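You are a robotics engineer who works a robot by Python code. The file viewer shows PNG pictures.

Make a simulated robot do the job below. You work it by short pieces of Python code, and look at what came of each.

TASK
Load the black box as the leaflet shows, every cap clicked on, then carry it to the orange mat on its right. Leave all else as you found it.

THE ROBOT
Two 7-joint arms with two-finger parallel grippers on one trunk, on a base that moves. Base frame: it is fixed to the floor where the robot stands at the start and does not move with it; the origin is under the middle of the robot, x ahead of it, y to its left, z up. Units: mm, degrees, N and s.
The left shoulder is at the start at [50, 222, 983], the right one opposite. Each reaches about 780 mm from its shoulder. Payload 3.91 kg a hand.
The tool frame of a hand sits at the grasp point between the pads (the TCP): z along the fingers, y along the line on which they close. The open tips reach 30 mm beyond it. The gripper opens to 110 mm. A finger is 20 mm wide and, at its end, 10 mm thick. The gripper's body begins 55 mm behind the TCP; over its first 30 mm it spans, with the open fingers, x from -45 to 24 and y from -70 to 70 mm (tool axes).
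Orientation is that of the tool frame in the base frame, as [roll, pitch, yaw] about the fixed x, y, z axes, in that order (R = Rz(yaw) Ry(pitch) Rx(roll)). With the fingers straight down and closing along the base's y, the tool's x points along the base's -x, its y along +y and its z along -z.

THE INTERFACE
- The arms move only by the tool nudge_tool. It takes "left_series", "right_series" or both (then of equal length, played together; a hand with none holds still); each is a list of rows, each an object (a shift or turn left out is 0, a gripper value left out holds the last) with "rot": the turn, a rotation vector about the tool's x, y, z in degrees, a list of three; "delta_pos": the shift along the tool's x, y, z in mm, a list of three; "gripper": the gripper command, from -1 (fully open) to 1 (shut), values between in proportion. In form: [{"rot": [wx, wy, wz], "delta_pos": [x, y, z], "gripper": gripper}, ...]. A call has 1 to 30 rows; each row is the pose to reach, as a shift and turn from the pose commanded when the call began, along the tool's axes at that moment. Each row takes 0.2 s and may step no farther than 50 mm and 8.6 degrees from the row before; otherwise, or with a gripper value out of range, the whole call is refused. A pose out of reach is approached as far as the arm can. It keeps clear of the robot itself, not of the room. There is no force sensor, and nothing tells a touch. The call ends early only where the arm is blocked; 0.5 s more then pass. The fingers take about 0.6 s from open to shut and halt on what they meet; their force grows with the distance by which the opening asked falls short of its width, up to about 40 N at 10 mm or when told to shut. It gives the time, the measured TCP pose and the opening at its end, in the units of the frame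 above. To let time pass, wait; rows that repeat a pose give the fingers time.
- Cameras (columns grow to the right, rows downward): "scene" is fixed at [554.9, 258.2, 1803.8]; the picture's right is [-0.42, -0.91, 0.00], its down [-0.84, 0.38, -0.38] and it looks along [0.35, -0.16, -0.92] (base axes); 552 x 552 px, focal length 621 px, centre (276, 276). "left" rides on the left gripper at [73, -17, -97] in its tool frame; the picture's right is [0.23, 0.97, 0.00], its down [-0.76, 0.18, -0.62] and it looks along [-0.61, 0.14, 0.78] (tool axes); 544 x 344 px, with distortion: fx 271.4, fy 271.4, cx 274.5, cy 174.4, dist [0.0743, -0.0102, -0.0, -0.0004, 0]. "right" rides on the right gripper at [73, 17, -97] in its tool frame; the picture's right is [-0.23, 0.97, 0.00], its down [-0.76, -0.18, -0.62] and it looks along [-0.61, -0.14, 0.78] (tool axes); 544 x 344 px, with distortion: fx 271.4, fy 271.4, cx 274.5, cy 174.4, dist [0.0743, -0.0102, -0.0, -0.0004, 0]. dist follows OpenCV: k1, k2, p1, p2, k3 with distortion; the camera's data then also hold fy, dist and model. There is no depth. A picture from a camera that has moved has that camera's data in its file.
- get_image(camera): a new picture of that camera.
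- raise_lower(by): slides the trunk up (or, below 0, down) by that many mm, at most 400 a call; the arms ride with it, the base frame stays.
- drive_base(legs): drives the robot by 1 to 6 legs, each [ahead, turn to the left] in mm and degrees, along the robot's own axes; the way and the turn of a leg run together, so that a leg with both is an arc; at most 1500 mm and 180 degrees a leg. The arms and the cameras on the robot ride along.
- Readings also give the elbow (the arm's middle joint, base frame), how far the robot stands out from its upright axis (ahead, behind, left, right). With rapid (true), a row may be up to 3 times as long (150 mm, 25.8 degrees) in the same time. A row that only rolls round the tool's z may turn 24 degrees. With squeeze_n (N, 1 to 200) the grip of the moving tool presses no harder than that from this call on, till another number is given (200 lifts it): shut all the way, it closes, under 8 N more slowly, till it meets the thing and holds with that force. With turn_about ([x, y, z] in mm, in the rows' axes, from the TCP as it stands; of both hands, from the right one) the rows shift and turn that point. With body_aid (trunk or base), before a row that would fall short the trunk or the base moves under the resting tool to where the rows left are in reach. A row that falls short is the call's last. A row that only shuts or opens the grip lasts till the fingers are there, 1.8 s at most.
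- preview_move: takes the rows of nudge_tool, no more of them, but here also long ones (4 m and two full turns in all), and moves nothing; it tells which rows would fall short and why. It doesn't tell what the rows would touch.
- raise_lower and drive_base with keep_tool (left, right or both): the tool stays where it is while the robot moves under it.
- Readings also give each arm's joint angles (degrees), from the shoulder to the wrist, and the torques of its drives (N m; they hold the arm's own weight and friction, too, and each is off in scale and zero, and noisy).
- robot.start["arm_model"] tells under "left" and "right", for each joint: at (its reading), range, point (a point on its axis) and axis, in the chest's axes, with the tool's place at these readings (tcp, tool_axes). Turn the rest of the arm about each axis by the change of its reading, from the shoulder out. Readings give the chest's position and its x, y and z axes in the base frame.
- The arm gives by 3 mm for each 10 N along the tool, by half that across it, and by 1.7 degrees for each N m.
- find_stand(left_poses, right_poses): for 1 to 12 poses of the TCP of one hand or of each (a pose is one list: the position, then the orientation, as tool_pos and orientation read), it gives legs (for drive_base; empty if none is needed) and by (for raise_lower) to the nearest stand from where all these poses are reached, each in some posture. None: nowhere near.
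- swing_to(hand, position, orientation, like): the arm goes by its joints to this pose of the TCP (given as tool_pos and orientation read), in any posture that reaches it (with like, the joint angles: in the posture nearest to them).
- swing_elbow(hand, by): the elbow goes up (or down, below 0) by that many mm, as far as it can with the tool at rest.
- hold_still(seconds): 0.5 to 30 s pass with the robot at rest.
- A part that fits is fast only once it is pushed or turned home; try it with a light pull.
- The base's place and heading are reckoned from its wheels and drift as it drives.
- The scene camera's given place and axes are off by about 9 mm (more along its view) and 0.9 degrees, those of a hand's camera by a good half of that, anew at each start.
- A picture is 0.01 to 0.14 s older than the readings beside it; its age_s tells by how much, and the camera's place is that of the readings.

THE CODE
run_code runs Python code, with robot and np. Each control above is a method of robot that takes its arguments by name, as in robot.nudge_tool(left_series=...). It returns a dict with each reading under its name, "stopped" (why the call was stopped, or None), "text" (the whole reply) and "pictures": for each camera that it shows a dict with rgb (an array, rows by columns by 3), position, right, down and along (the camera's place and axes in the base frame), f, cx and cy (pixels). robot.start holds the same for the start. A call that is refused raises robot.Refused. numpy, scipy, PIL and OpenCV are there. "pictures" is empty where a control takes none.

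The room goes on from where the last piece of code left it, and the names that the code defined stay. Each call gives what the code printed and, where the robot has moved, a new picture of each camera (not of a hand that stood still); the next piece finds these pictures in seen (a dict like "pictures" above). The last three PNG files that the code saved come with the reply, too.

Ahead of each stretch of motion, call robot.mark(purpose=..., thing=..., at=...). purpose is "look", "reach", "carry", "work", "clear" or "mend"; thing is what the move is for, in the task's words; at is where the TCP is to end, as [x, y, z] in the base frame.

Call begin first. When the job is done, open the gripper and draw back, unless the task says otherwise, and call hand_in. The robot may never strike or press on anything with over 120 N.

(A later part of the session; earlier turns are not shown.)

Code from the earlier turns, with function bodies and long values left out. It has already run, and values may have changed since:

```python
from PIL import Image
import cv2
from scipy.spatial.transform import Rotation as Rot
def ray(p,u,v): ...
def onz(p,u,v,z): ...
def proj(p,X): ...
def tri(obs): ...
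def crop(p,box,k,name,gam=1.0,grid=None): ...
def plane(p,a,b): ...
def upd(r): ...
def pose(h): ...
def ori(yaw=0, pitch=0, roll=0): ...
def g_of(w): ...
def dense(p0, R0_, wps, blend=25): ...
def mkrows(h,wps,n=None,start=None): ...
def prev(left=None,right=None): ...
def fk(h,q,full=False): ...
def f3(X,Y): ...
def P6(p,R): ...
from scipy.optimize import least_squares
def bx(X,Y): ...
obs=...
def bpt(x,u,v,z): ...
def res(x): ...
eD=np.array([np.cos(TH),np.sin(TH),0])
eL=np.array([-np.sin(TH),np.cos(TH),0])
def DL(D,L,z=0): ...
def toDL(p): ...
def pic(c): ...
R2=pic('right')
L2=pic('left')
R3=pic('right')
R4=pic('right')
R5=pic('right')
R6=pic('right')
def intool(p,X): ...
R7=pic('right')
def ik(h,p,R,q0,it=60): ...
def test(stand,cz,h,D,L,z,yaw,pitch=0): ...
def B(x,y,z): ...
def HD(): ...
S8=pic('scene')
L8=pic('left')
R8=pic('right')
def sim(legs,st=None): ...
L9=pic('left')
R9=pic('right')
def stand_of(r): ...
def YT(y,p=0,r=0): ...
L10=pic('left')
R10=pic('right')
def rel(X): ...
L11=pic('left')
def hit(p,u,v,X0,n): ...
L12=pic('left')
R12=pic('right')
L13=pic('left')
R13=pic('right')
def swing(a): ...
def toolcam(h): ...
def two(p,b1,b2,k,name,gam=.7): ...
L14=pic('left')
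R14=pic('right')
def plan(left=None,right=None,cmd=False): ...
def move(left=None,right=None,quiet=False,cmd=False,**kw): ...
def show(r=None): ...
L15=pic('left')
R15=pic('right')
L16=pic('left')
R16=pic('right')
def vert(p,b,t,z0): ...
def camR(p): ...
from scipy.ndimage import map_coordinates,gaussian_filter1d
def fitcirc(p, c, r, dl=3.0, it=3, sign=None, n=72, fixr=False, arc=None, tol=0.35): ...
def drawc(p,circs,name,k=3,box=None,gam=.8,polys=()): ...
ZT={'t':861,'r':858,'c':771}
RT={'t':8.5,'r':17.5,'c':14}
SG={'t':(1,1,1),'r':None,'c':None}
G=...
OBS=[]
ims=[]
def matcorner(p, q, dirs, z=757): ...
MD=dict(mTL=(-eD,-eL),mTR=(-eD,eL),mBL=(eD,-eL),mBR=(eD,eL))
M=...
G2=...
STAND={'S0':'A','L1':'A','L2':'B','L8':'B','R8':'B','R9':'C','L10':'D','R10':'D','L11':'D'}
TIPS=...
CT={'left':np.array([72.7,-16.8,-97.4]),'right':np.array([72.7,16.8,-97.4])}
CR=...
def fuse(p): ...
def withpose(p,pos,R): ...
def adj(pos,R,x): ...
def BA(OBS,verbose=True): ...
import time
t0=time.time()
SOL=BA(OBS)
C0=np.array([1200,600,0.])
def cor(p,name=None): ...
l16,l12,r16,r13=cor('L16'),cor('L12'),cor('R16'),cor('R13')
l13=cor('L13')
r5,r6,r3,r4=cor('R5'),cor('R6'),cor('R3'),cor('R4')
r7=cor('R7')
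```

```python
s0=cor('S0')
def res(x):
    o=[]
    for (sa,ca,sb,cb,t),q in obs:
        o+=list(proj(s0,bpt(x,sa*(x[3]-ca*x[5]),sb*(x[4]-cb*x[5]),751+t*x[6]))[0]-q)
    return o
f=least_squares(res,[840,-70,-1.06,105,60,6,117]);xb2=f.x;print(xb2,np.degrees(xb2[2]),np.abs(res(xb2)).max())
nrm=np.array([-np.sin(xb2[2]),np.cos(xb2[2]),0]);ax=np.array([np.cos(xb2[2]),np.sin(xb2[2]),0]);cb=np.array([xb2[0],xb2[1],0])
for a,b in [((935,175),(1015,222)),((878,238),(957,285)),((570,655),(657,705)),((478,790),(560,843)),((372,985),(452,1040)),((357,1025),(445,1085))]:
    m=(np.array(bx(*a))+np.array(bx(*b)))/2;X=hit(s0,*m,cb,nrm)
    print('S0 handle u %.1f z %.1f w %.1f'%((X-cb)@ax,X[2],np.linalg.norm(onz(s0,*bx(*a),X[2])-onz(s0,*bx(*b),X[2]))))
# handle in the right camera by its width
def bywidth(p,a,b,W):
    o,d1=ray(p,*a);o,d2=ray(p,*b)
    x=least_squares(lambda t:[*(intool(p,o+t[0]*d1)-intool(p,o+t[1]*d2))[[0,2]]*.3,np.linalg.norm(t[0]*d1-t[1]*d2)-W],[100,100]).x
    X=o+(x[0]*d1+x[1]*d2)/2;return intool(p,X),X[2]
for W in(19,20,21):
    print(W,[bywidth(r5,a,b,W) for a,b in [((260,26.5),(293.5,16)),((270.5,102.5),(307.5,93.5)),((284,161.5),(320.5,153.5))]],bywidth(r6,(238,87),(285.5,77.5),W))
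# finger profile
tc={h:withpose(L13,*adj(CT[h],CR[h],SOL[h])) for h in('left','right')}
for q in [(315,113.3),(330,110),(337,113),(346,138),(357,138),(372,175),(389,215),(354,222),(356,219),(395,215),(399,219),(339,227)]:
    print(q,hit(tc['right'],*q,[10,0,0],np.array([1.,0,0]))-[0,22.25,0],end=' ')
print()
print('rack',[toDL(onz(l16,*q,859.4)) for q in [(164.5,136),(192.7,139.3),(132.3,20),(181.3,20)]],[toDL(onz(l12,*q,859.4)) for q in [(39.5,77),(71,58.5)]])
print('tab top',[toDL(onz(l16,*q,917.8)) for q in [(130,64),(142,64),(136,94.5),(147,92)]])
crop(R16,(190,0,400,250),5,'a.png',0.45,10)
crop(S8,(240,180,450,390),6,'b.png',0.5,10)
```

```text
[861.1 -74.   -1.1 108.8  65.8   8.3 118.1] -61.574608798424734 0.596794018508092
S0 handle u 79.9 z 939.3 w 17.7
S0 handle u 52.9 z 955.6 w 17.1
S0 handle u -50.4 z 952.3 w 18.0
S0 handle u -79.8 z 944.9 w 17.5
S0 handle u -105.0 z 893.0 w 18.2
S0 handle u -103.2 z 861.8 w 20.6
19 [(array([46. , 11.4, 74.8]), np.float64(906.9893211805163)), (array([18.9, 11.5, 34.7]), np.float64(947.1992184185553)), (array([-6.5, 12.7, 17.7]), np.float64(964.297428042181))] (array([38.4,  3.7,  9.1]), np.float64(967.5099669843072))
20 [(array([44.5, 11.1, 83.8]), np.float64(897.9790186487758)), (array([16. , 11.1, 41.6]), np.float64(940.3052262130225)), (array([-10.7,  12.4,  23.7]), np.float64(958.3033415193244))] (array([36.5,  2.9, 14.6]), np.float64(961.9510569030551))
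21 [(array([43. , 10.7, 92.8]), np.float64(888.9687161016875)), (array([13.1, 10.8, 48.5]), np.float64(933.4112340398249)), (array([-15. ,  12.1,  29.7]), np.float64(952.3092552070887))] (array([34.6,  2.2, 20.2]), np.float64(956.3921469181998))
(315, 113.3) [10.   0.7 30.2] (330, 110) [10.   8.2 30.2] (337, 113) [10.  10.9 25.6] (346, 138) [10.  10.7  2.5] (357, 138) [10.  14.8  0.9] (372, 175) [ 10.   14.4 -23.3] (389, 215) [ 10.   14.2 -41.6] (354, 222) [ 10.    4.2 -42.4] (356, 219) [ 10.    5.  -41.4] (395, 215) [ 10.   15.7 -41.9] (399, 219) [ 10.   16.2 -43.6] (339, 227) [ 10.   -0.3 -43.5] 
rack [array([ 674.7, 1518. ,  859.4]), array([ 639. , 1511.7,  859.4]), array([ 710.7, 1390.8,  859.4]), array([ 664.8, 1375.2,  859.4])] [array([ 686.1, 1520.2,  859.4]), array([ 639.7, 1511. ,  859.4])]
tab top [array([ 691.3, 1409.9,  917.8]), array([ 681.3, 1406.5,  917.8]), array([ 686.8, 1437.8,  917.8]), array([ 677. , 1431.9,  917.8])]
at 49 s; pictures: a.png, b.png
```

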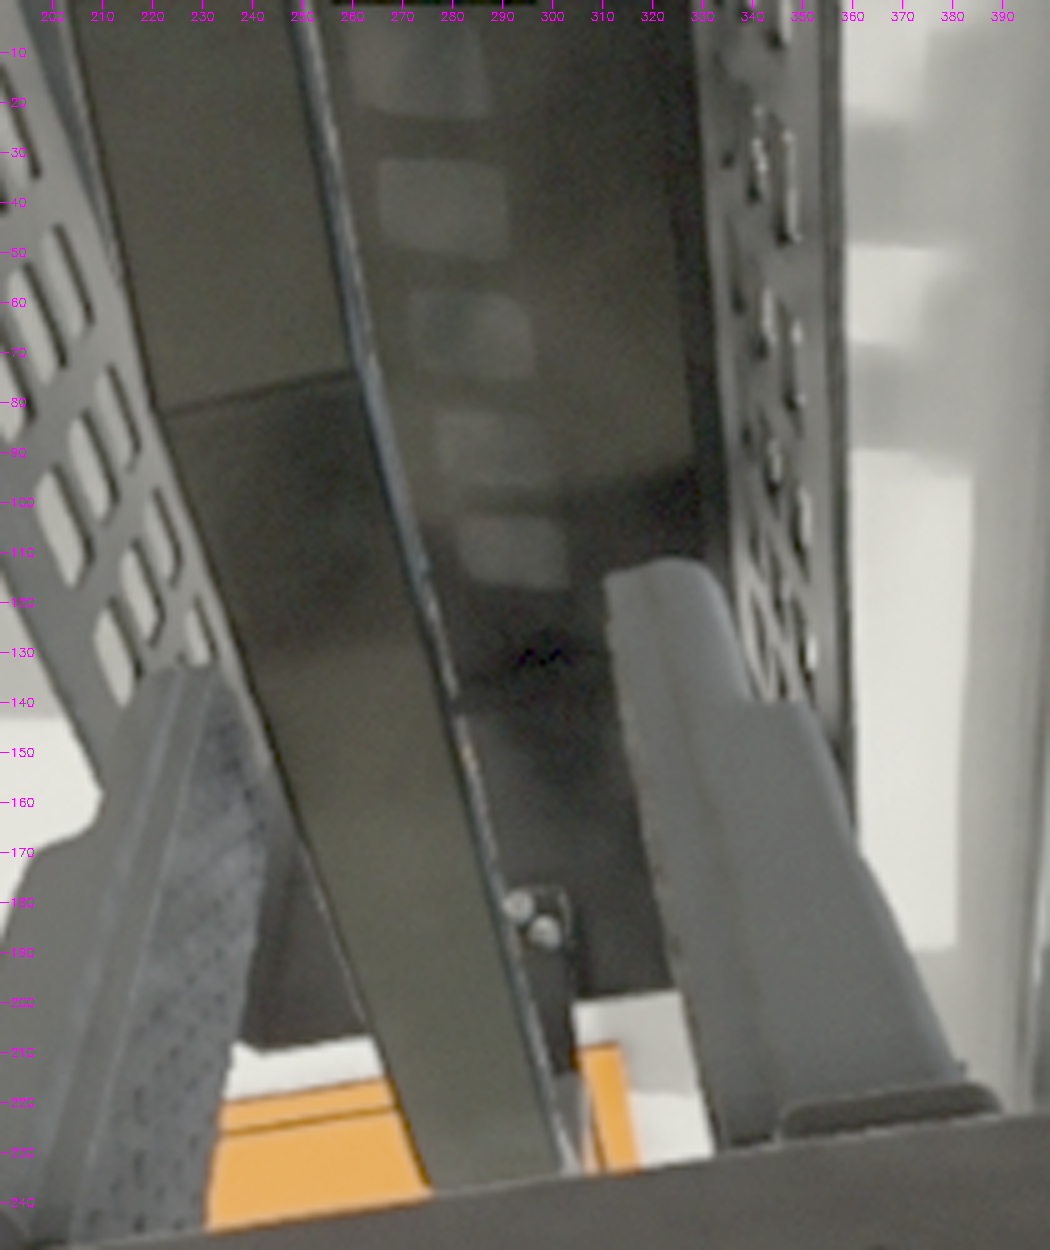

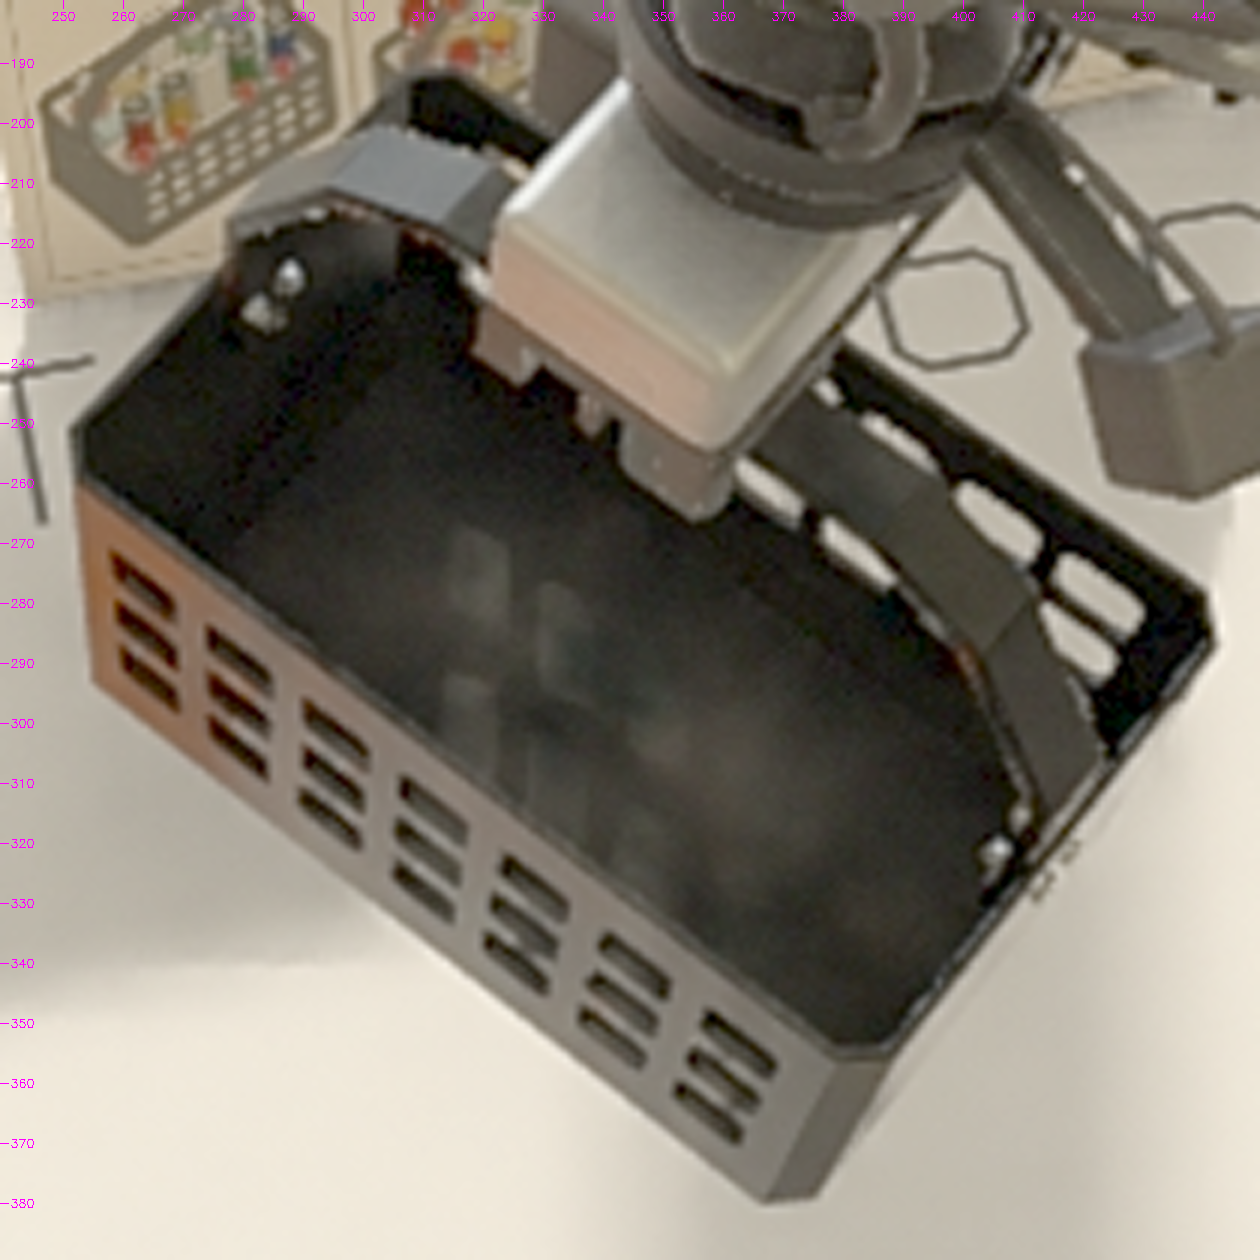

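```python
# box frame: u along +L (towards the robot), v along +D, z up
BOX=dict(D=326.,L=1552.,a=0.,hl=109.5,hw=66.,c=8.5,top=868.7)
def BX(u,v,z,b=None):
    b=b or BOX;c,sn=np.cos(np.radians(b['a'])),np.sin(np.radians(b['a']))
    return DL(b['D']+v*c-u*sn,b['L']+u*c+v*sn,z)
def toBX(X,b=None):
    b=b or BOX;d=toDL(X)-[b['D'],b['L'],0];c,sn=np.cos(np.radians(b['a'])),np.sin(np.radians(b['a']))
    return np.array([-d[0]*sn+d[1]*c,d[0]*c+d[1]*sn,d[2]])
def boxpolys(b=None):
    b=b or BOX;l,w,c=b['hl'],b['hw'],b['c']
    o=[(l,w-c),(l-c,w),(-l+c,w),(-l,w-c),(-l,-w+c),(-l+c,-w),(l-c,-w),(l,-w+c),(l,w-c)]
    H=[(-104,850),(-104,897),(-78,941),(-50,957),(50,957),(78,941),(104,897),(104,850)]
    return [[BX(u,v,z,b) for u,v in o] for z in (751,b['top'])]+[[BX(u,v,z,b) for u,z in H] for v in(-10,10)]
bo=[(l16,(-1,0,1,1,0),(371.3,110.8)),(l16,(-1,1,1,0,0),(363.4,114.3)),(l16,(-1,0,-1,1,0),(432.5,129.5)),(l16,(1,1,1,0,0),(315,198)),(l16,(-1,0,-1,1,1),(471.3,171.5)),(l16,(-1,1,-1,0,1),(471.8,178.5)),(r16,(-1,0,-1,1,1),(241.8,210))]
def ldist(p,A,Bq,q):
    uv=proj(p,np.linspace(A,Bq,200));i=np.clip(np.linalg.norm(uv-q,axis=1).argmin(),0,198);t=uv[i+1]-uv[i];t/=np.linalg.norm(t);e=np.array(q)-uv[i];return t[0]*e[1]-t[1]*e[0]
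def res(x):
    b=dict(zip(['D','L','a','hl','hw','c','top'],x));o=[]
    for p,(sa,ca,sb,cb_,t),q in bo:
        o+=list(proj(p,BX(sa*(b['hl']-ca*b['c']),sb*(b['hw']-cb_*b['c']),b['top'] if t else 751,b))[0]-q)
    for sv,q in [(1,(358,2)),(1,(360,160)),(-1,(137,1)),(-1,(210,157))]:
        o.append(ldist(r16,BX(-100,sv*b['hw'],b['top'],b),BX(80,sv*b['hw'],b['top'],b),q))
    return o
f=least_squares(res,list(BOX.values()),diff_step=1e-4,x_scale=1);BOX=dict(zip(BOX,f.x));print({k:round(float(v),1) for k,v in BOX.items()},np.array(res(f.x)))
a=drawc(r16,[],None,polys=boxpolys(),gam=.5);b=drawc(l16,[],None,polys=boxpolys(),gam=.6)
Image.fromarray(np.vstack([a,b])).save('a.png')
```

```text
{'D': 327.4, 'L': 1550.9, 'a': -1.3, 'hl': 111.4, 'hw': 65.9, 'c': 9.0, 'top': 873.6} [-0.7 -2.  -0.5 -2.2 -2.4 -1.4 -2.  -1.2 -0.8  0.7 -0.7  0.2 -0.7 -0.1  1.   0.6  0.2  1.3]
at 49 s; pictures: a.png
```

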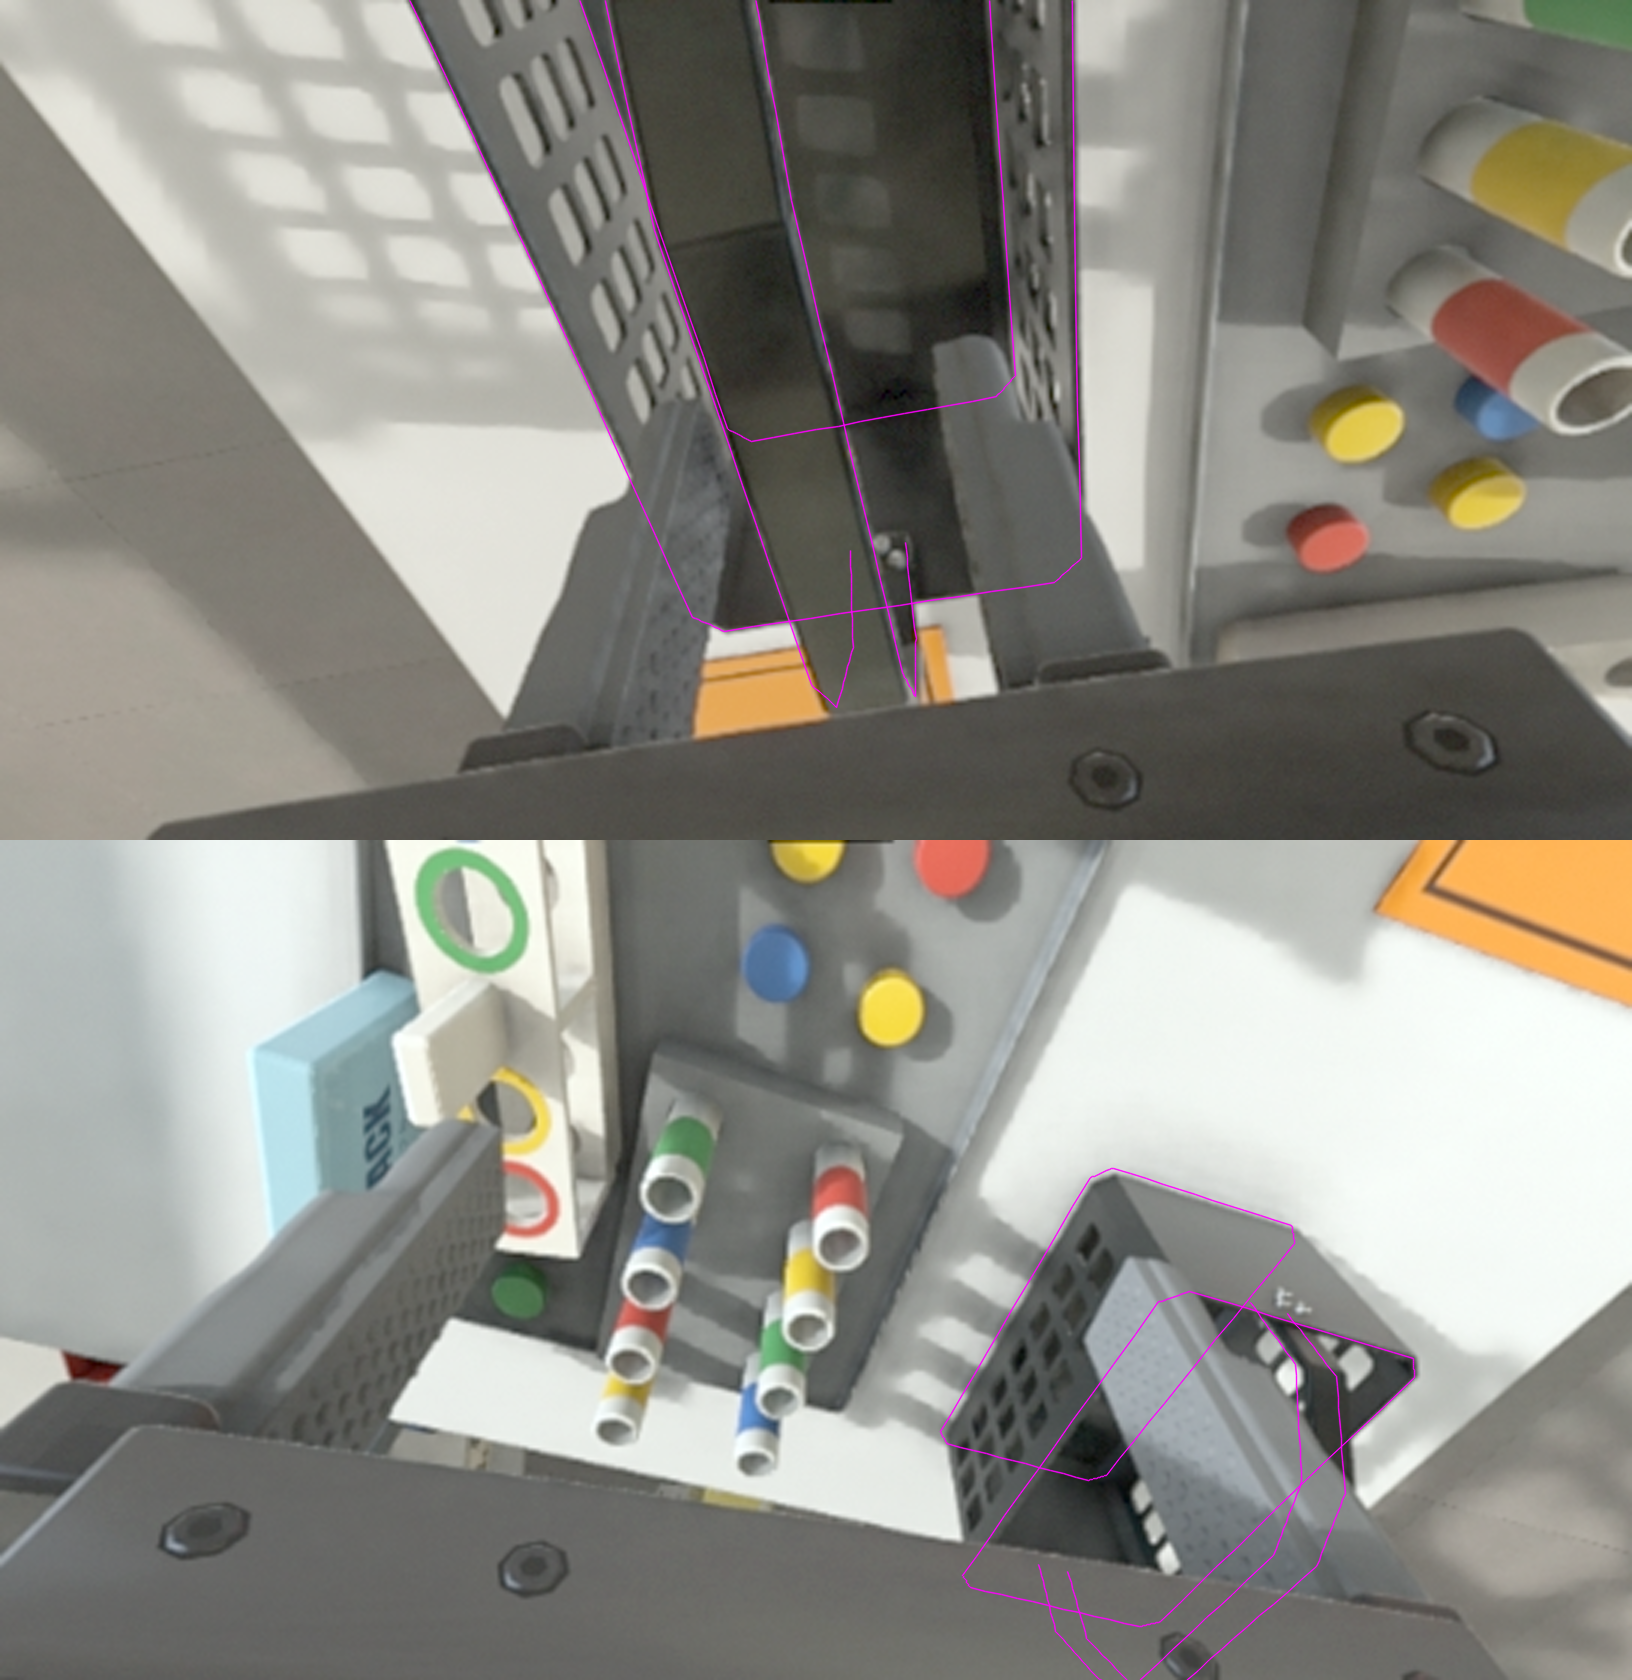

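```python
def YB(y,p=0,r=0): return YT(y+BOX['a'],p,r)
w1=[dict(p=BX(40,4,990),R=YB(-90,8),w=70),dict(p=BX(125,8,985),R=YB(-90,30))]
w2=[dict(p=BX(110,12,905),R=YB(-90,45)),dict(p=BX(78,12,871))]
prev(right=w1+w2)
lw=[dict(p=DL(749,1520,985),R=YT(90),w=50)]
prev(left=lw)
```

```text
every row is in reach
every row is in reach
at 49 s; pictures: scene
```

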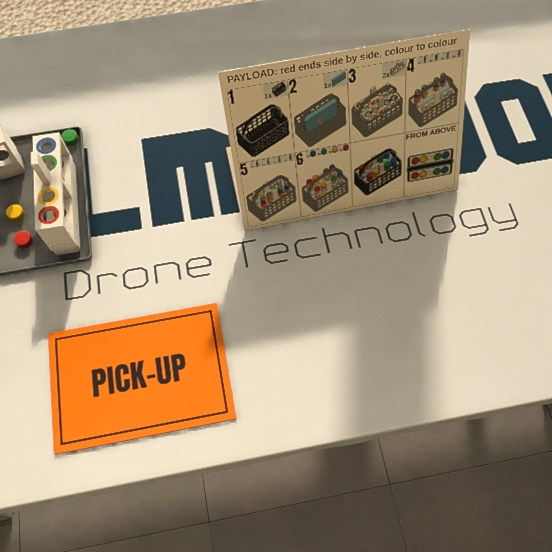

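```python
robot.mark(purpose='reach',thing='cold pack',at=[float(x) for x in DL(749,1540,884)])
r=move(left=[dict(p=DL(749,1512,990),R=YT(90),w=50)],right=w1)
L17=pic('left');R17=pic('right')
l17,r17=cor('L17'),cor('R17')
crop(L17,(0,0,544,280),3,'a.png',0.8,20)
drawc(r17,[],'b.png',polys=boxpolys(),gam=.5)
```

```text
t 51.0 stopped None chest [1290.2, 1085.5, 1100.6]
  left DL [ 751.8 1514.6  992.2] yaw 90.0 pitch -0.2 roll 0.2 w 50.0 dev [2.8 2.6 2.2] q [128.0, 102.0, -105.0, 111.0, -89.0, 113.0, 32.0]
  right DL [ 337.4 1674.1  983.9] yaw -91.3 pitch 30.3 roll 0.2 w 69.9 dev [-0.8 -1.6 -1.1] q [113.0, 7.0, -93.0, 130.0, -102.0, 82.0, -75.0]
at 51 s; pictures: scene, right, left, a.png, b.png
```

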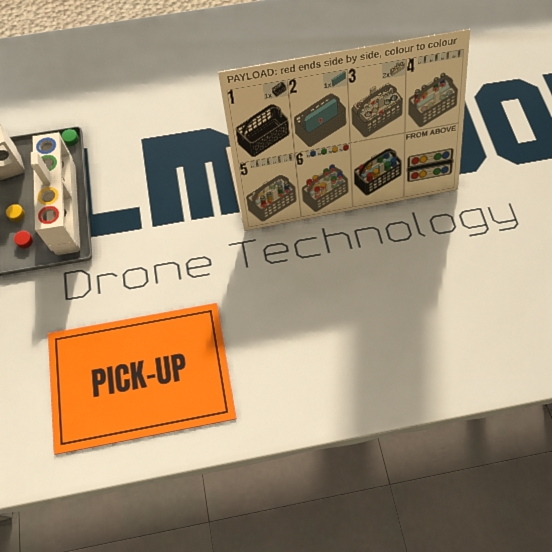

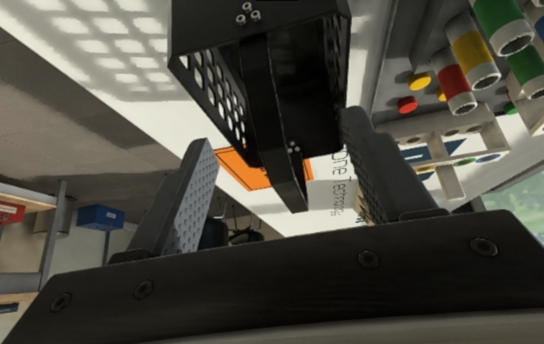

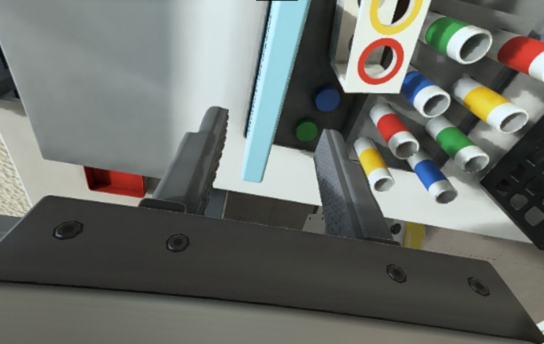

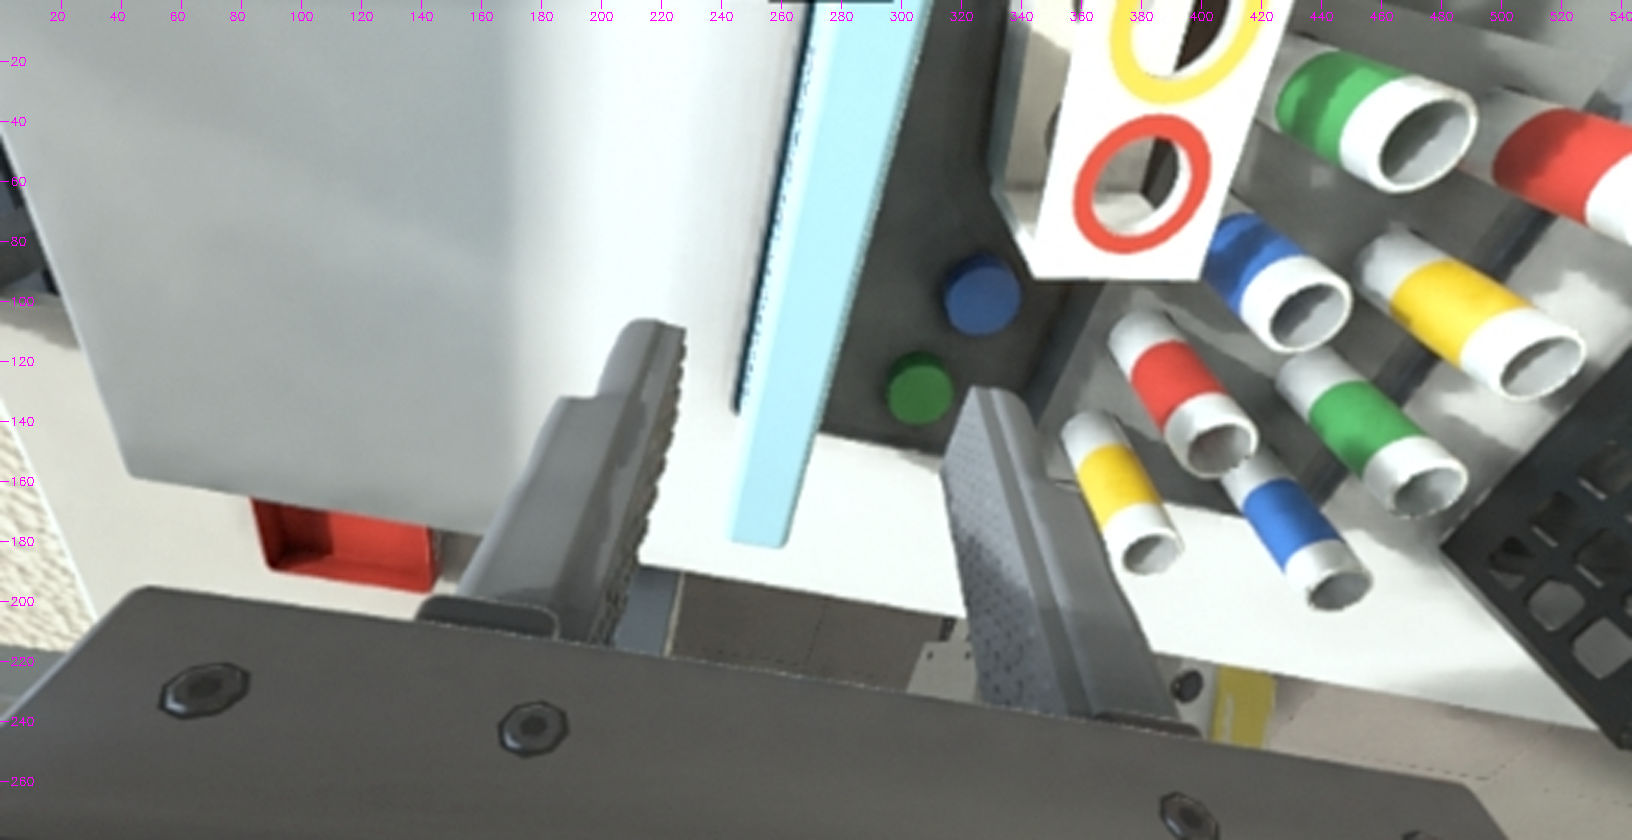

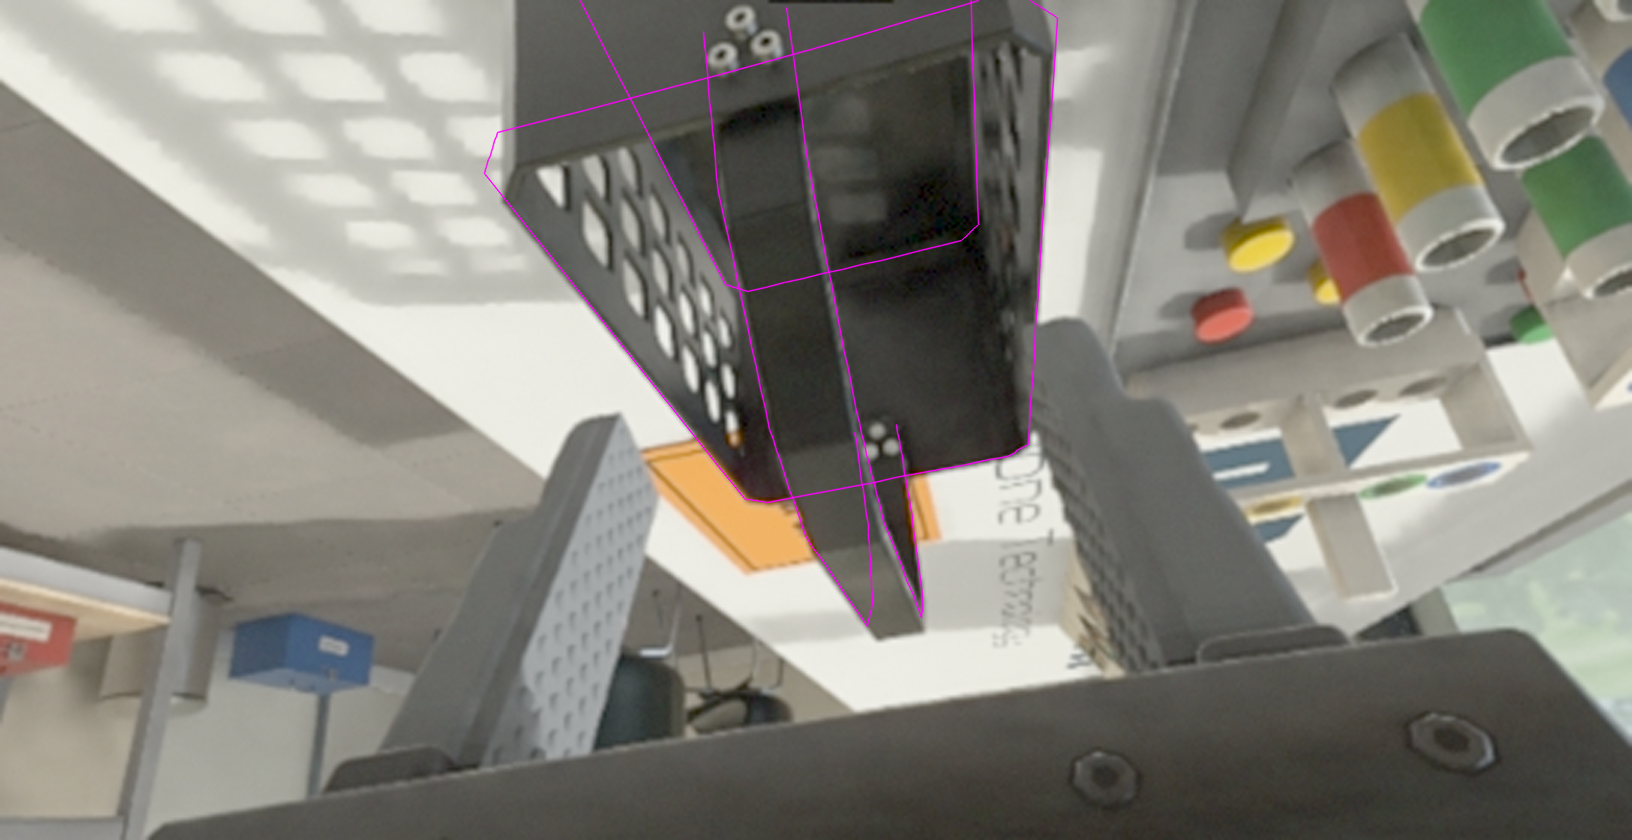

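```python
def PT(k): return np.r_[SOL[k],SOL['z'+k[0]]]
def addobs(pn,keys,mn=.55,pr=True):
    p=cor(pn);cs=[]
    for k in keys:
        c=PT(k) if isinstance(k,str) else None
        if c is None: k,q=k;c=onz(p,*q,SOL['z'+k[0]][0])
        f=fitcirc(p,c,SOL['rad'+k[0]][0],sign=SG[k[0].lower()],dl=2.5)
        if f is None: continue
        if pr: print(pn,k,toDL(f[0])-toDL(c),'r %.2f in %.2f'%f[1:3],end=' | ')
        if f[2]>mn: OBS.append((pn,k,proj(p,f[0])[0],f[1]/(p['position'][2]-f[0][2])));cs.append(f[:2])
    print();return cs
addobs('L17',['tG2','tB2','tR2','tY2','tY1','tG1','tB1','r2R','cG2',('cB2',(327,99))])
addobs('R17',['tR1','tY1','tG1','cY2','cR1','r1B','r1G'])
OBS=[o for o in OBS if not(o[0]=='L2' and o[1]=='r1Y')]
TIPS.append(('left',50.0,[(227.7,109.0),None,(323.5,128.5),(313.0,156.5)]))
SOL=BA(OBS)
crop(R17,(160,0,360,220),6,'a.png',0.45,10)
crop(L17,(200,90,340,200),8,'b.png',1.3,10)
```

```text
L17 tG2 [ 1.5 -1.9  0. ] r 9.69 in 0.99 | L17 tB2 [ 1.7 -2.4  0. ] r 9.65 in 0.97 | L17 tR2 [ 1.5 -2.6  0. ] r 9.70 in 0.89 | L17 tY2 [ 1.3 -3.1  0. ] r 9.70 in 0.93 | L17 tY1 [ 2.2 -2.2  0. ] r 9.69 in 0.83 | L17 tG1 [ 2.5 -2.6  0. ] r 9.49 in 0.78 | L17 tB1 [ 1.4 -2.5  0. ] r 9.98 in 0.71 | L17 r2R [ 1.3 -2.3  0. ] r 17.82 in 1.00 | L17 cG2 [ 1.  -2.5  0. ] r 14.63 in 0.93 | L17 cB2 [-0.9  1.4  0. ] r 14.68 in 0.82 | 
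R17 tR1 [-0.6 -1.1  0. ] r 9.34 in 0.68 | R17 tY1 [-0.7 -1.8  0. ] r 9.05 in 0.72 | R17 tG1 [-0.3 -1.6  0. ] r 9.57 in 0.67 | R17 cY2 [-0.4 -2.1  0. ] r 14.49 in 0.89 | R17 cR1 [-0.6 -2.4  0. ] r 14.78 in 0.78 | R17 r1B [-0.9 -0.2  0. ] r 16.99 in 0.65 | R17 r1G [-2.3  0.6  0. ] r 18.01 in 0.68 | 
code41:86: RuntimeWarning: invalid value encountered in sqrt
  cov=np.linalg.pinv(f.jac.T@f.jac);sd=np.sqrt(np.diag(cov));sol={k:f.x[v] for k,v in idx.items()}
left [1.03, 0.67, -2.21, 0.04, -0.28, 0.26] +- [0.28, 0.39, 0.6, 0.09, 0.09, 0.07]
right [0.18, -2.04, 0.65, 0.08, -0.18, -0.11] +- [0.23, 0.4, 0.64, 0.09, 0.08, 0.07]
scene [2.71, -6.9, 14.58, 0.72, 0.24, 1.73] +- [5.17, 5.84, 3.55, 0.24, 0.34, 0.56]
fing [9.61, 30.19, 0.4] +- [0.08, 0.49, 0.15]
stA [20.44, -11.09, 1.48] +- [6.7, 9.11, 0.61]
stB [33.53, -15.62, 0.73] +- [2.06, 1.77, 0.27]
stC [8.05, -2.35, 1.1] +- [1.3, 1.45, 0.15]
stD [-0.96, -0.41, -0.06] +- [0.85, 0.91, 0.12]
zc [767.5] +- [0.83]
zm [748.58] +- [1.5]
zr [858.15] +- [0.76]
zt [863.95] +- [0.71]
radc [14.68] +- [0.06]
radm [10.0] +- [nan]
radr [17.8] +- [0.07]
radt [9.49] +- [0.03]
rms px 0.4550526454369721 worst [('R10', 'mBR', [1.5, 0.6]), ('S0', 'mBR', [-0.3, -1.6]), ('L1', 'mBL', [-0.8, 1.2]), ('right', 'tip', [-0.0, 1.3]), ('left', 'tip', [1.2, -0.2]), ('right', 'tip', [-1.2, -0.3])]
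at 51 s; pictures: a.png, b.png
```

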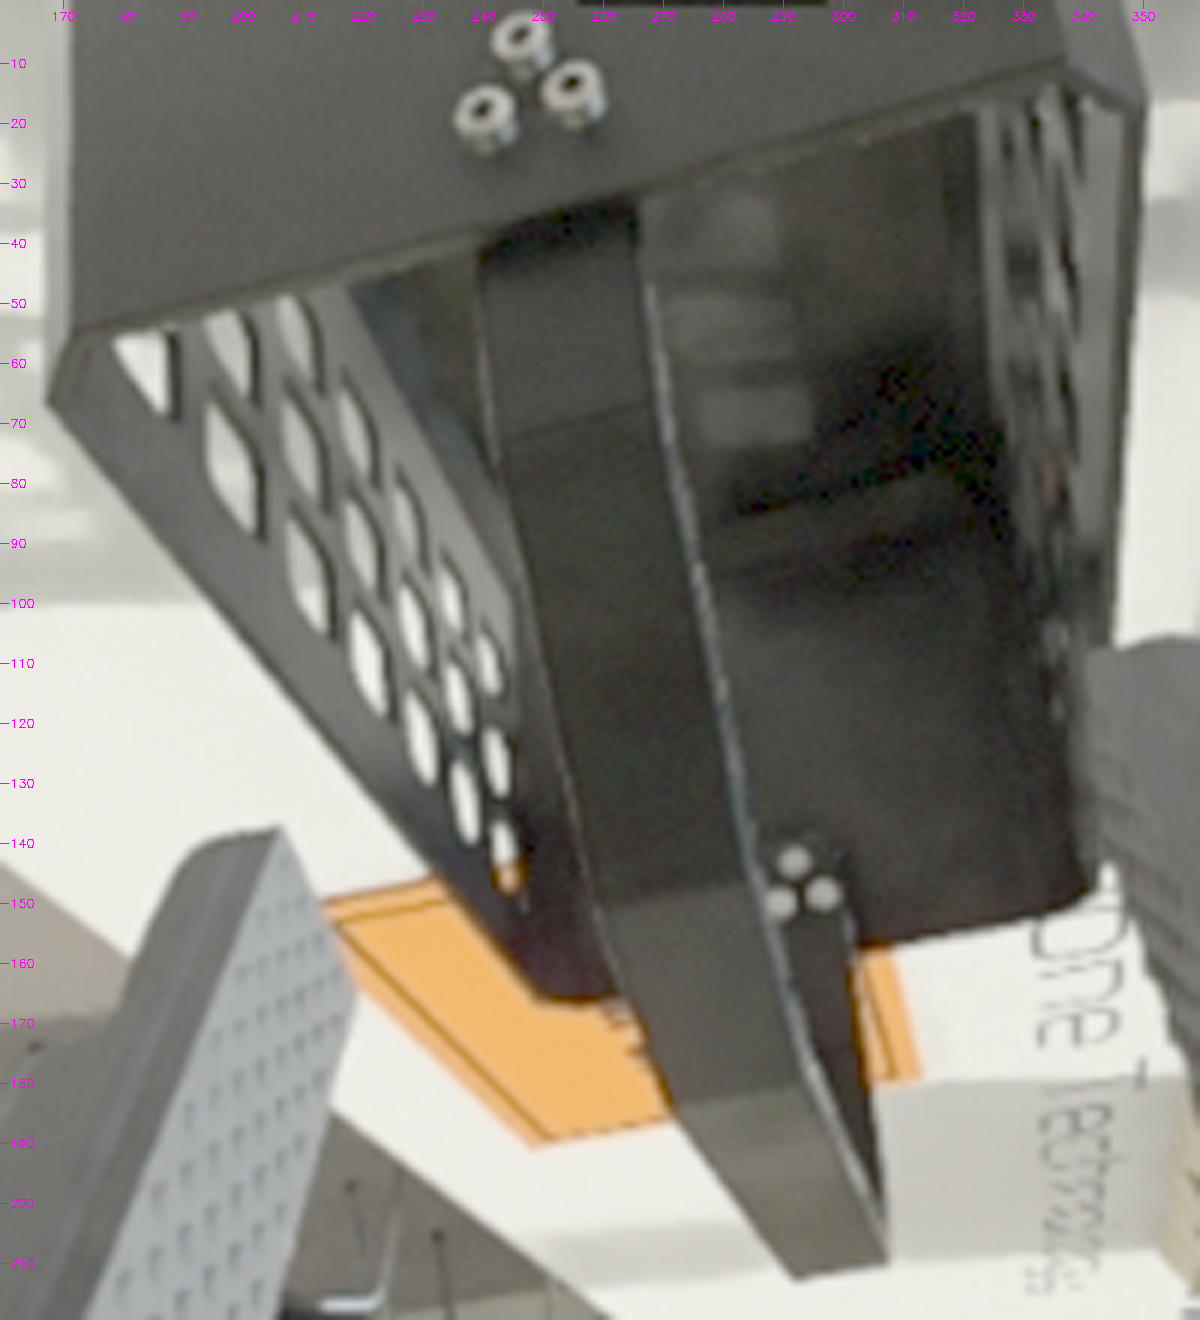

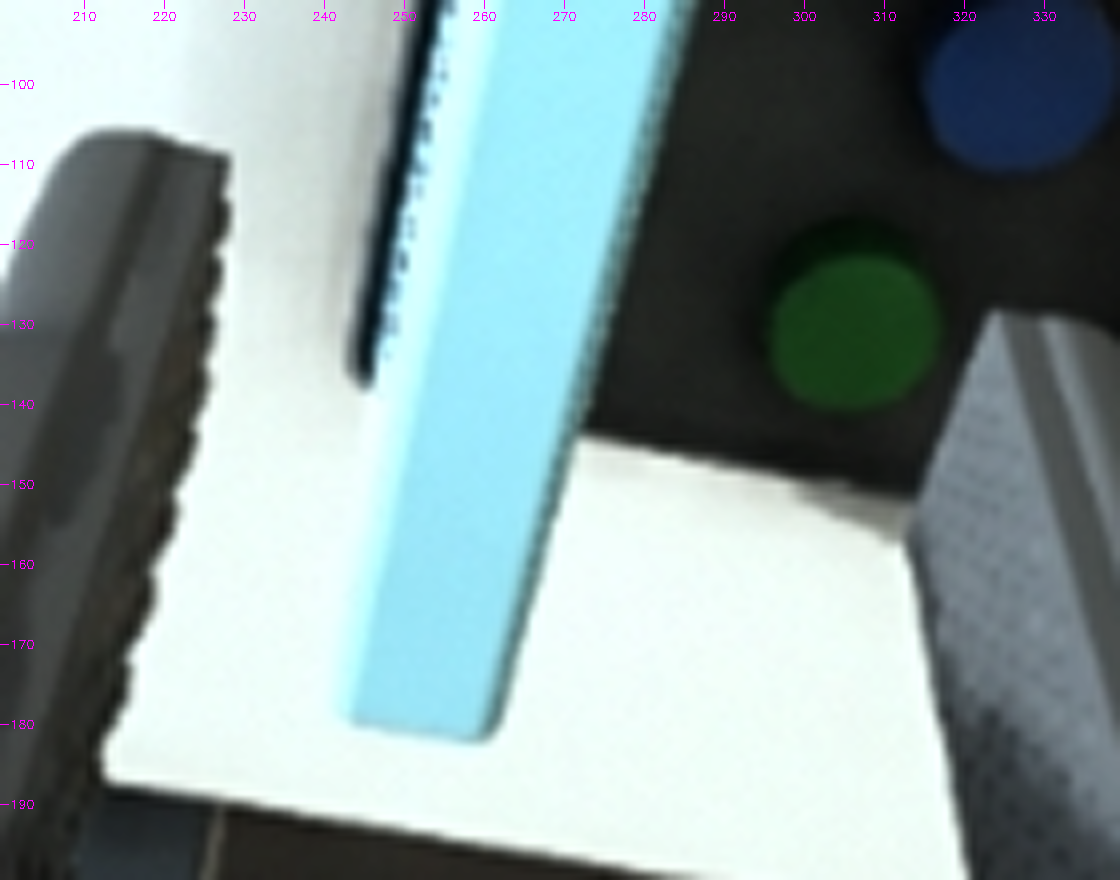

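```python
def projq(pos,Rm,p,X):
    c=(X-pos)@Rm;x=c[:,0]/c[:,2];y=c[:,1]/c[:,2]
    if 'dist' in p:
        k1,k2,p1,p2,k3=p['dist'];r2=x*x+y*y;g=1+k1*r2+k2*r2*r2
        x,y=x*g+2*p1*x*y+p2*(r2+2*x*x),y*g+p1*(r2+2*y*y)+2*p2*x*y
    return np.stack([p['cx']+p['f']*x,p['cy']+p['f']*y],1)
def rv(v): return cv2.Rodrigues(np.radians(np.array(v,float)))[0]
Z0=dict(t=864,r=858,c=768,m=753,b=873,g=753,R=858,T=880,C=890)
def BA(OBS,verbose=True,warm=None,iters=8):
    warm=warm or {}
    pics=sorted({o[0] for o in OBS});pts=sorted({o[1] for o in OBS});stands=sorted({STAND.get(p,'E') for p in pics}-{'E'});cls=sorted({k[0] for k in pts})
    idx={};x0=[]
    def add(n,v):
        v=list(warm[n]) if n in warm else list(v);idx[n]=np.arange(len(x0),len(x0)+len(v));x0.extend(v)
    for h in('left','right','scene'): add(h,[0]*6)
    for st in stands: add('st'+st,[0]*3)
    for p in pics: add(p,[0]*6)
    for c in cls: add('z'+c,[Z0[c]]);add('rad'+c,[RT.get(c.lower(),10)])
    add('fing',[9.5,30,0])
    for k in pts:
        o=[o for o in OBS if o[1]==k];o.sort(key=lambda o:STAND.get(o[0],'E'));o=o[-1];add(k,list(onz(globals()[o[0]],*o[2],Z0[k[0]])[:2]))
    x=np.array(x0,float);blocks=[]
    for pn in pics:
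        p=globals()[pn];h=p.get('h','scene' if pn[0]=='S' else 'left' if pn[0]=='L' else 'right');pos0,R0_=fuse(p);Rm0=R0_.as_matrix();st=STAND.get(pn,'E');ob=[o for o in OBS if o[0]==pn]
        def f(x,pn=pn,p=p,h=h,pos0=pos0,Rm0=Rm0,st=st,ob=ob):
            d=x[idx[h]]+x[idx[pn]];pos=pos0+Rm0@d[:3];Rm=Rm0@rv(d[3:])
            if st!='E':
                v=x[idx['st'+st]];Rz=rv([0,0,v[2]]);pos=C0+Rz@(pos-C0)+[v[0],v[1],0];Rm=Rz@Rm
            X=np.array([[*x[idx[o[1]]],x[idx['z'+o[1][0]]][0]] for o in ob]);e=projq(pos,Rm,p,X)-np.array([o[2] for o in ob])
            e/=np.array([.3 if o[1][0] in 'trcTRC' else .5 for o in ob])[:,None]
            return np.r_[e.ravel(),[(x[idx['rad'+o[1][0]]][0]/(pos[2]-Xo[2])/o[3]-1)/.02 for o,Xo in zip(ob,X) if o[3]]]
        ii=np.unique(np.concatenate([idx[h],idx[pn]]+([idx['st'+st]] if st!='E' else [])+[np.r_[idx[o[1]],idx['z'+o[1][0]],idx['rad'+o[1][0]]] for o in ob]))
        blocks.append((f,ii,[(pn,o[1]) for o in ob for _ in(0,1)]+[(pn,o[1]+'r') for o in ob if o[3]]))
    for h,w,qs in TIPS:
        def f(x,h=h,w=w,qs=qs):
            fw,fz,fo=x[idx['fing']];d=x[idx[h]];Rm0=CR[h].as_matrix();y=w/2+fo
            uv=projq(CT[h]+Rm0@d[:3],Rm0@rv(d[3:]),L13,np.array([[fw,-y,fz],[-fw,-y,fz],[fw,y,fz],[-fw,y,fz]]))
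            return np.concatenate([(u-o)/.5 for u,o in zip(uv,qs) if o])
        blocks.append((f,np.r_[idx[h],idx['fing']],[(h,'tip')]*8))
    mu=np.zeros(len(x));sg=np.full(len(x),1e4);mu[:]=x
    def pri(n,m,s_): mu[idx[n]]=m;sg[idx[n]]=s_
    for pn in pics: pri(pn,0,[.8]*3+[.1]*3 if pn[0]!='S' else .01)
    for h in('left','right'): pri(h,0,[3]*3+[.4]*3)
    pri('scene',0,[7,7,12,.7,.7,.7]);pri('fing',[9.7,30,0],[.5,.5,.3])
    for it in range(iters):
        H=np.diag(1/sg**2);g=(x-mu)/sg**2;allr=[]
        for f,ii,names in blocks:
            r0=f(x);J=np.zeros((len(r0),len(ii)))
            for j,i in enumerate(ii):
                y=x.copy();y[i]+=1e-3;J[:,j]=(f(y)-r0)/1e-3
            w=1/np.sqrt(1+(r0/2)**2) if it>0 else np.ones(len(r0))
            H[np.ix_(ii,ii)]+=J.T@(J*w[:,None]);g[ii]+=J.T@(w*r0);allr+=list(zip(names,r0))
        dx=-np.linalg.solve(H,g);x+=dx
        if np.abs(dx).max()<.02 and it>1: break
    sd=np.sqrt(np.diag(np.linalg.inv(H)));sol={k:x[v] for k,v in idx.items()}
    if verbose:
        for k in ['left','right','scene','fing']+['st'+s_ for s_ in stands]: print(k,sol[k].round(2).tolist(),'+-',sd[idx[k]].round(2).tolist())
        print({c:(round(sol['z'+c][0],1),round(sd[idx['z'+c]][0],1),round(sol['rad'+c][0],2)) for c in cls})
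        print(it,'rms',np.sqrt(np.mean([e*e for _,e in allr])),'worst',[(a,round(e,1)) for a,e in sorted(allr,key=lambda t:-abs(t[1]))[:6]])
    return sol
# box corners: rim (b..) and bottom (g..); F/N far/near, A/B side +D/-D, e on the end wall, s on the side wall
OBS+=[('L16','gFAe',np.array((371.3,110.8)),None),('L16','gFAs',np.array((363.4,114.3)),None),('L16','gFBe',np.array((432.5,129.5)),None),('L16','gNAs',np.array((315,198.)),None),
 ('L16','bFBe',np.array((471.3,171.5)),None),('L16','bFBs',np.array((471.8,178.5)),None),('R16','bFBe',np.array((241.8,210)),None),
 ('R17','bFBe',np.array((255.3,167.3)),None),('R17','bFBs',np.array((248.7,166)),None),('R17','bNBs',np.array((167.2,66.5)),None),('R17','bNBe',np.array((171.8,54)),None),('R17','bNAe',np.array((337.3,8.7)),None),('R17','bNAs',np.array((350.5,17.3)),None),
 ('L17','gNAs',np.array((479.8,182.3)),None),
 ('R17','mBL',np.array((215.8,153.3)),None),('R17','mBR',np.array((251,189.5)),None),('R17','mTR',np.array((308.5,178.8)),None)]
t0=time.time();SOL=BA(OBS,warm=SOL);print(time.time()-t0)
for k in sorted(SOL):
    if k[0] in 'trcmbg' and len(SOL[k])==2: print(k,toDL(PT(k)),end='; ')
```

```text
left [1.98, 1.18, -3.38, 0.09, -0.59, 0.33] +- [0.27, 0.39, 0.61, 0.1, 0.09, 0.07]
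right [0.94, -1.95, -0.92, -0.02, -0.47, -0.07] +- [0.24, 0.39, 0.61, 0.09, 0.08, 0.07]
scene [2.36, 3.21, 13.2, 0.98, 0.07, 0.32] +- [4.64, 4.54, 3.14, 0.21, 0.26, 0.33]
fing [9.69, 29.86, 0.71] +- [0.08, 0.47, 0.14]
stA [39.02, -21.57, -0.21] +- [3.28, 2.81, 0.36]
stB [35.0, -12.42, 0.41] +- [2.06, 1.79, 0.28]
stC [10.76, -3.06, 1.17] +- [1.34, 1.47, 0.16]
stD [-0.49, -0.82, 0.01] +- [0.89, 0.92, 0.12]
{'b': (np.float64(873.2), np.float64(0.8), np.float64(10.0)), 'c': (np.float64(768.3), np.float64(0.8), np.float64(14.71)), 'g': (np.float64(758.5), np.float64(2.2), np.float64(10.0)), 'm': (np.float64(752.6), np.float64(1.2), np.float64(10.0)), 'r': (np.float64(859.2), np.float64(0.8), np.float64(17.8)), 't': (np.float64(865.0), np.float64(0.7), np.float64(9.51))}
3 rms 0.5335530420153438 worst [(('L17', 'tB1r'), np.float64(-2.5)), (('right', 'tip'), np.float64(2.5)), (('R17', 'tY1r'), np.float64(2.3)), (('R17', 'r1Br'), np.float64(2.2)), (('R14', 'cG1r'), np.float64(-1.9)), (('R9', 'tG2r'), np.float64(1.8))]
0.7347462177276611
bFBe [ 267.8 1439.4  873.2]; bFBs [ 259.8 1448.5  873.2]; bNAe [ 386.9 1653.6  873.2]; bNAs [ 395.4 1644.5  873.2]; bNBe [ 272.1 1655.7  873.2]; bNBs [ 262.7 1646.8  873.2]; cB1 [ 586.5 1391.2  768.3]; cB2 [ 672.  1562.8  768.3]; cG1 [ 738.1 1227.2  768.3]; cG2 [ 685.  1610.4  768.3]; cR1 [ 526.  1328.8  768.3]; cY1 [ 585.8 1341.1  768.3]; cY2 [ 529.3 1393.3  768.3]; gFAe [ 383.  1437.6  758.5]; gFAs [ 392.1 1446.7  758.5]; gFBe [ 268.7 1438.7  758.5]; gNAs [ 394.3 1646.4  758.5]; mBL [ 140.8 1287.7  752.6]; mBR [ 136.5 1015.   752.6]; mTL [ 322.  1285.2  752.6]; mTR [ 317.8 1012.3  752.6]; r1B [ 650.4 1246.6  859.2]; r1G [ 612.1 1247.5  859.2]; r1R [ 506.6 1250.9  859.2]; r1Y [ 544.5 1249.6  859.2]; r2B [ 694.4 1348.2  859.2]; r2G [ 687.5 1385.5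  859.2]; r2R [ 667.8 1489.6  859.2]; r2Y [ 674.7 1452.3  859.2]; tB1 [ 533.6 1607.1  865. ]; tB2 [ 607.1 1512.   865. ]; tG1 [ 533.1 1560.2  865. ]; tG2 [ 606.3 1465.1  865. ]; tR1 [ 531.3 1466.4  865. ]; tR2 [ 607.9 1558.9  865. ]; tY1 [ 532.2 1513.3  865. ]; tY2 [ 608.8 1605.9  865. ];
at 51 s; pictures: none, as the robot has not moved
```

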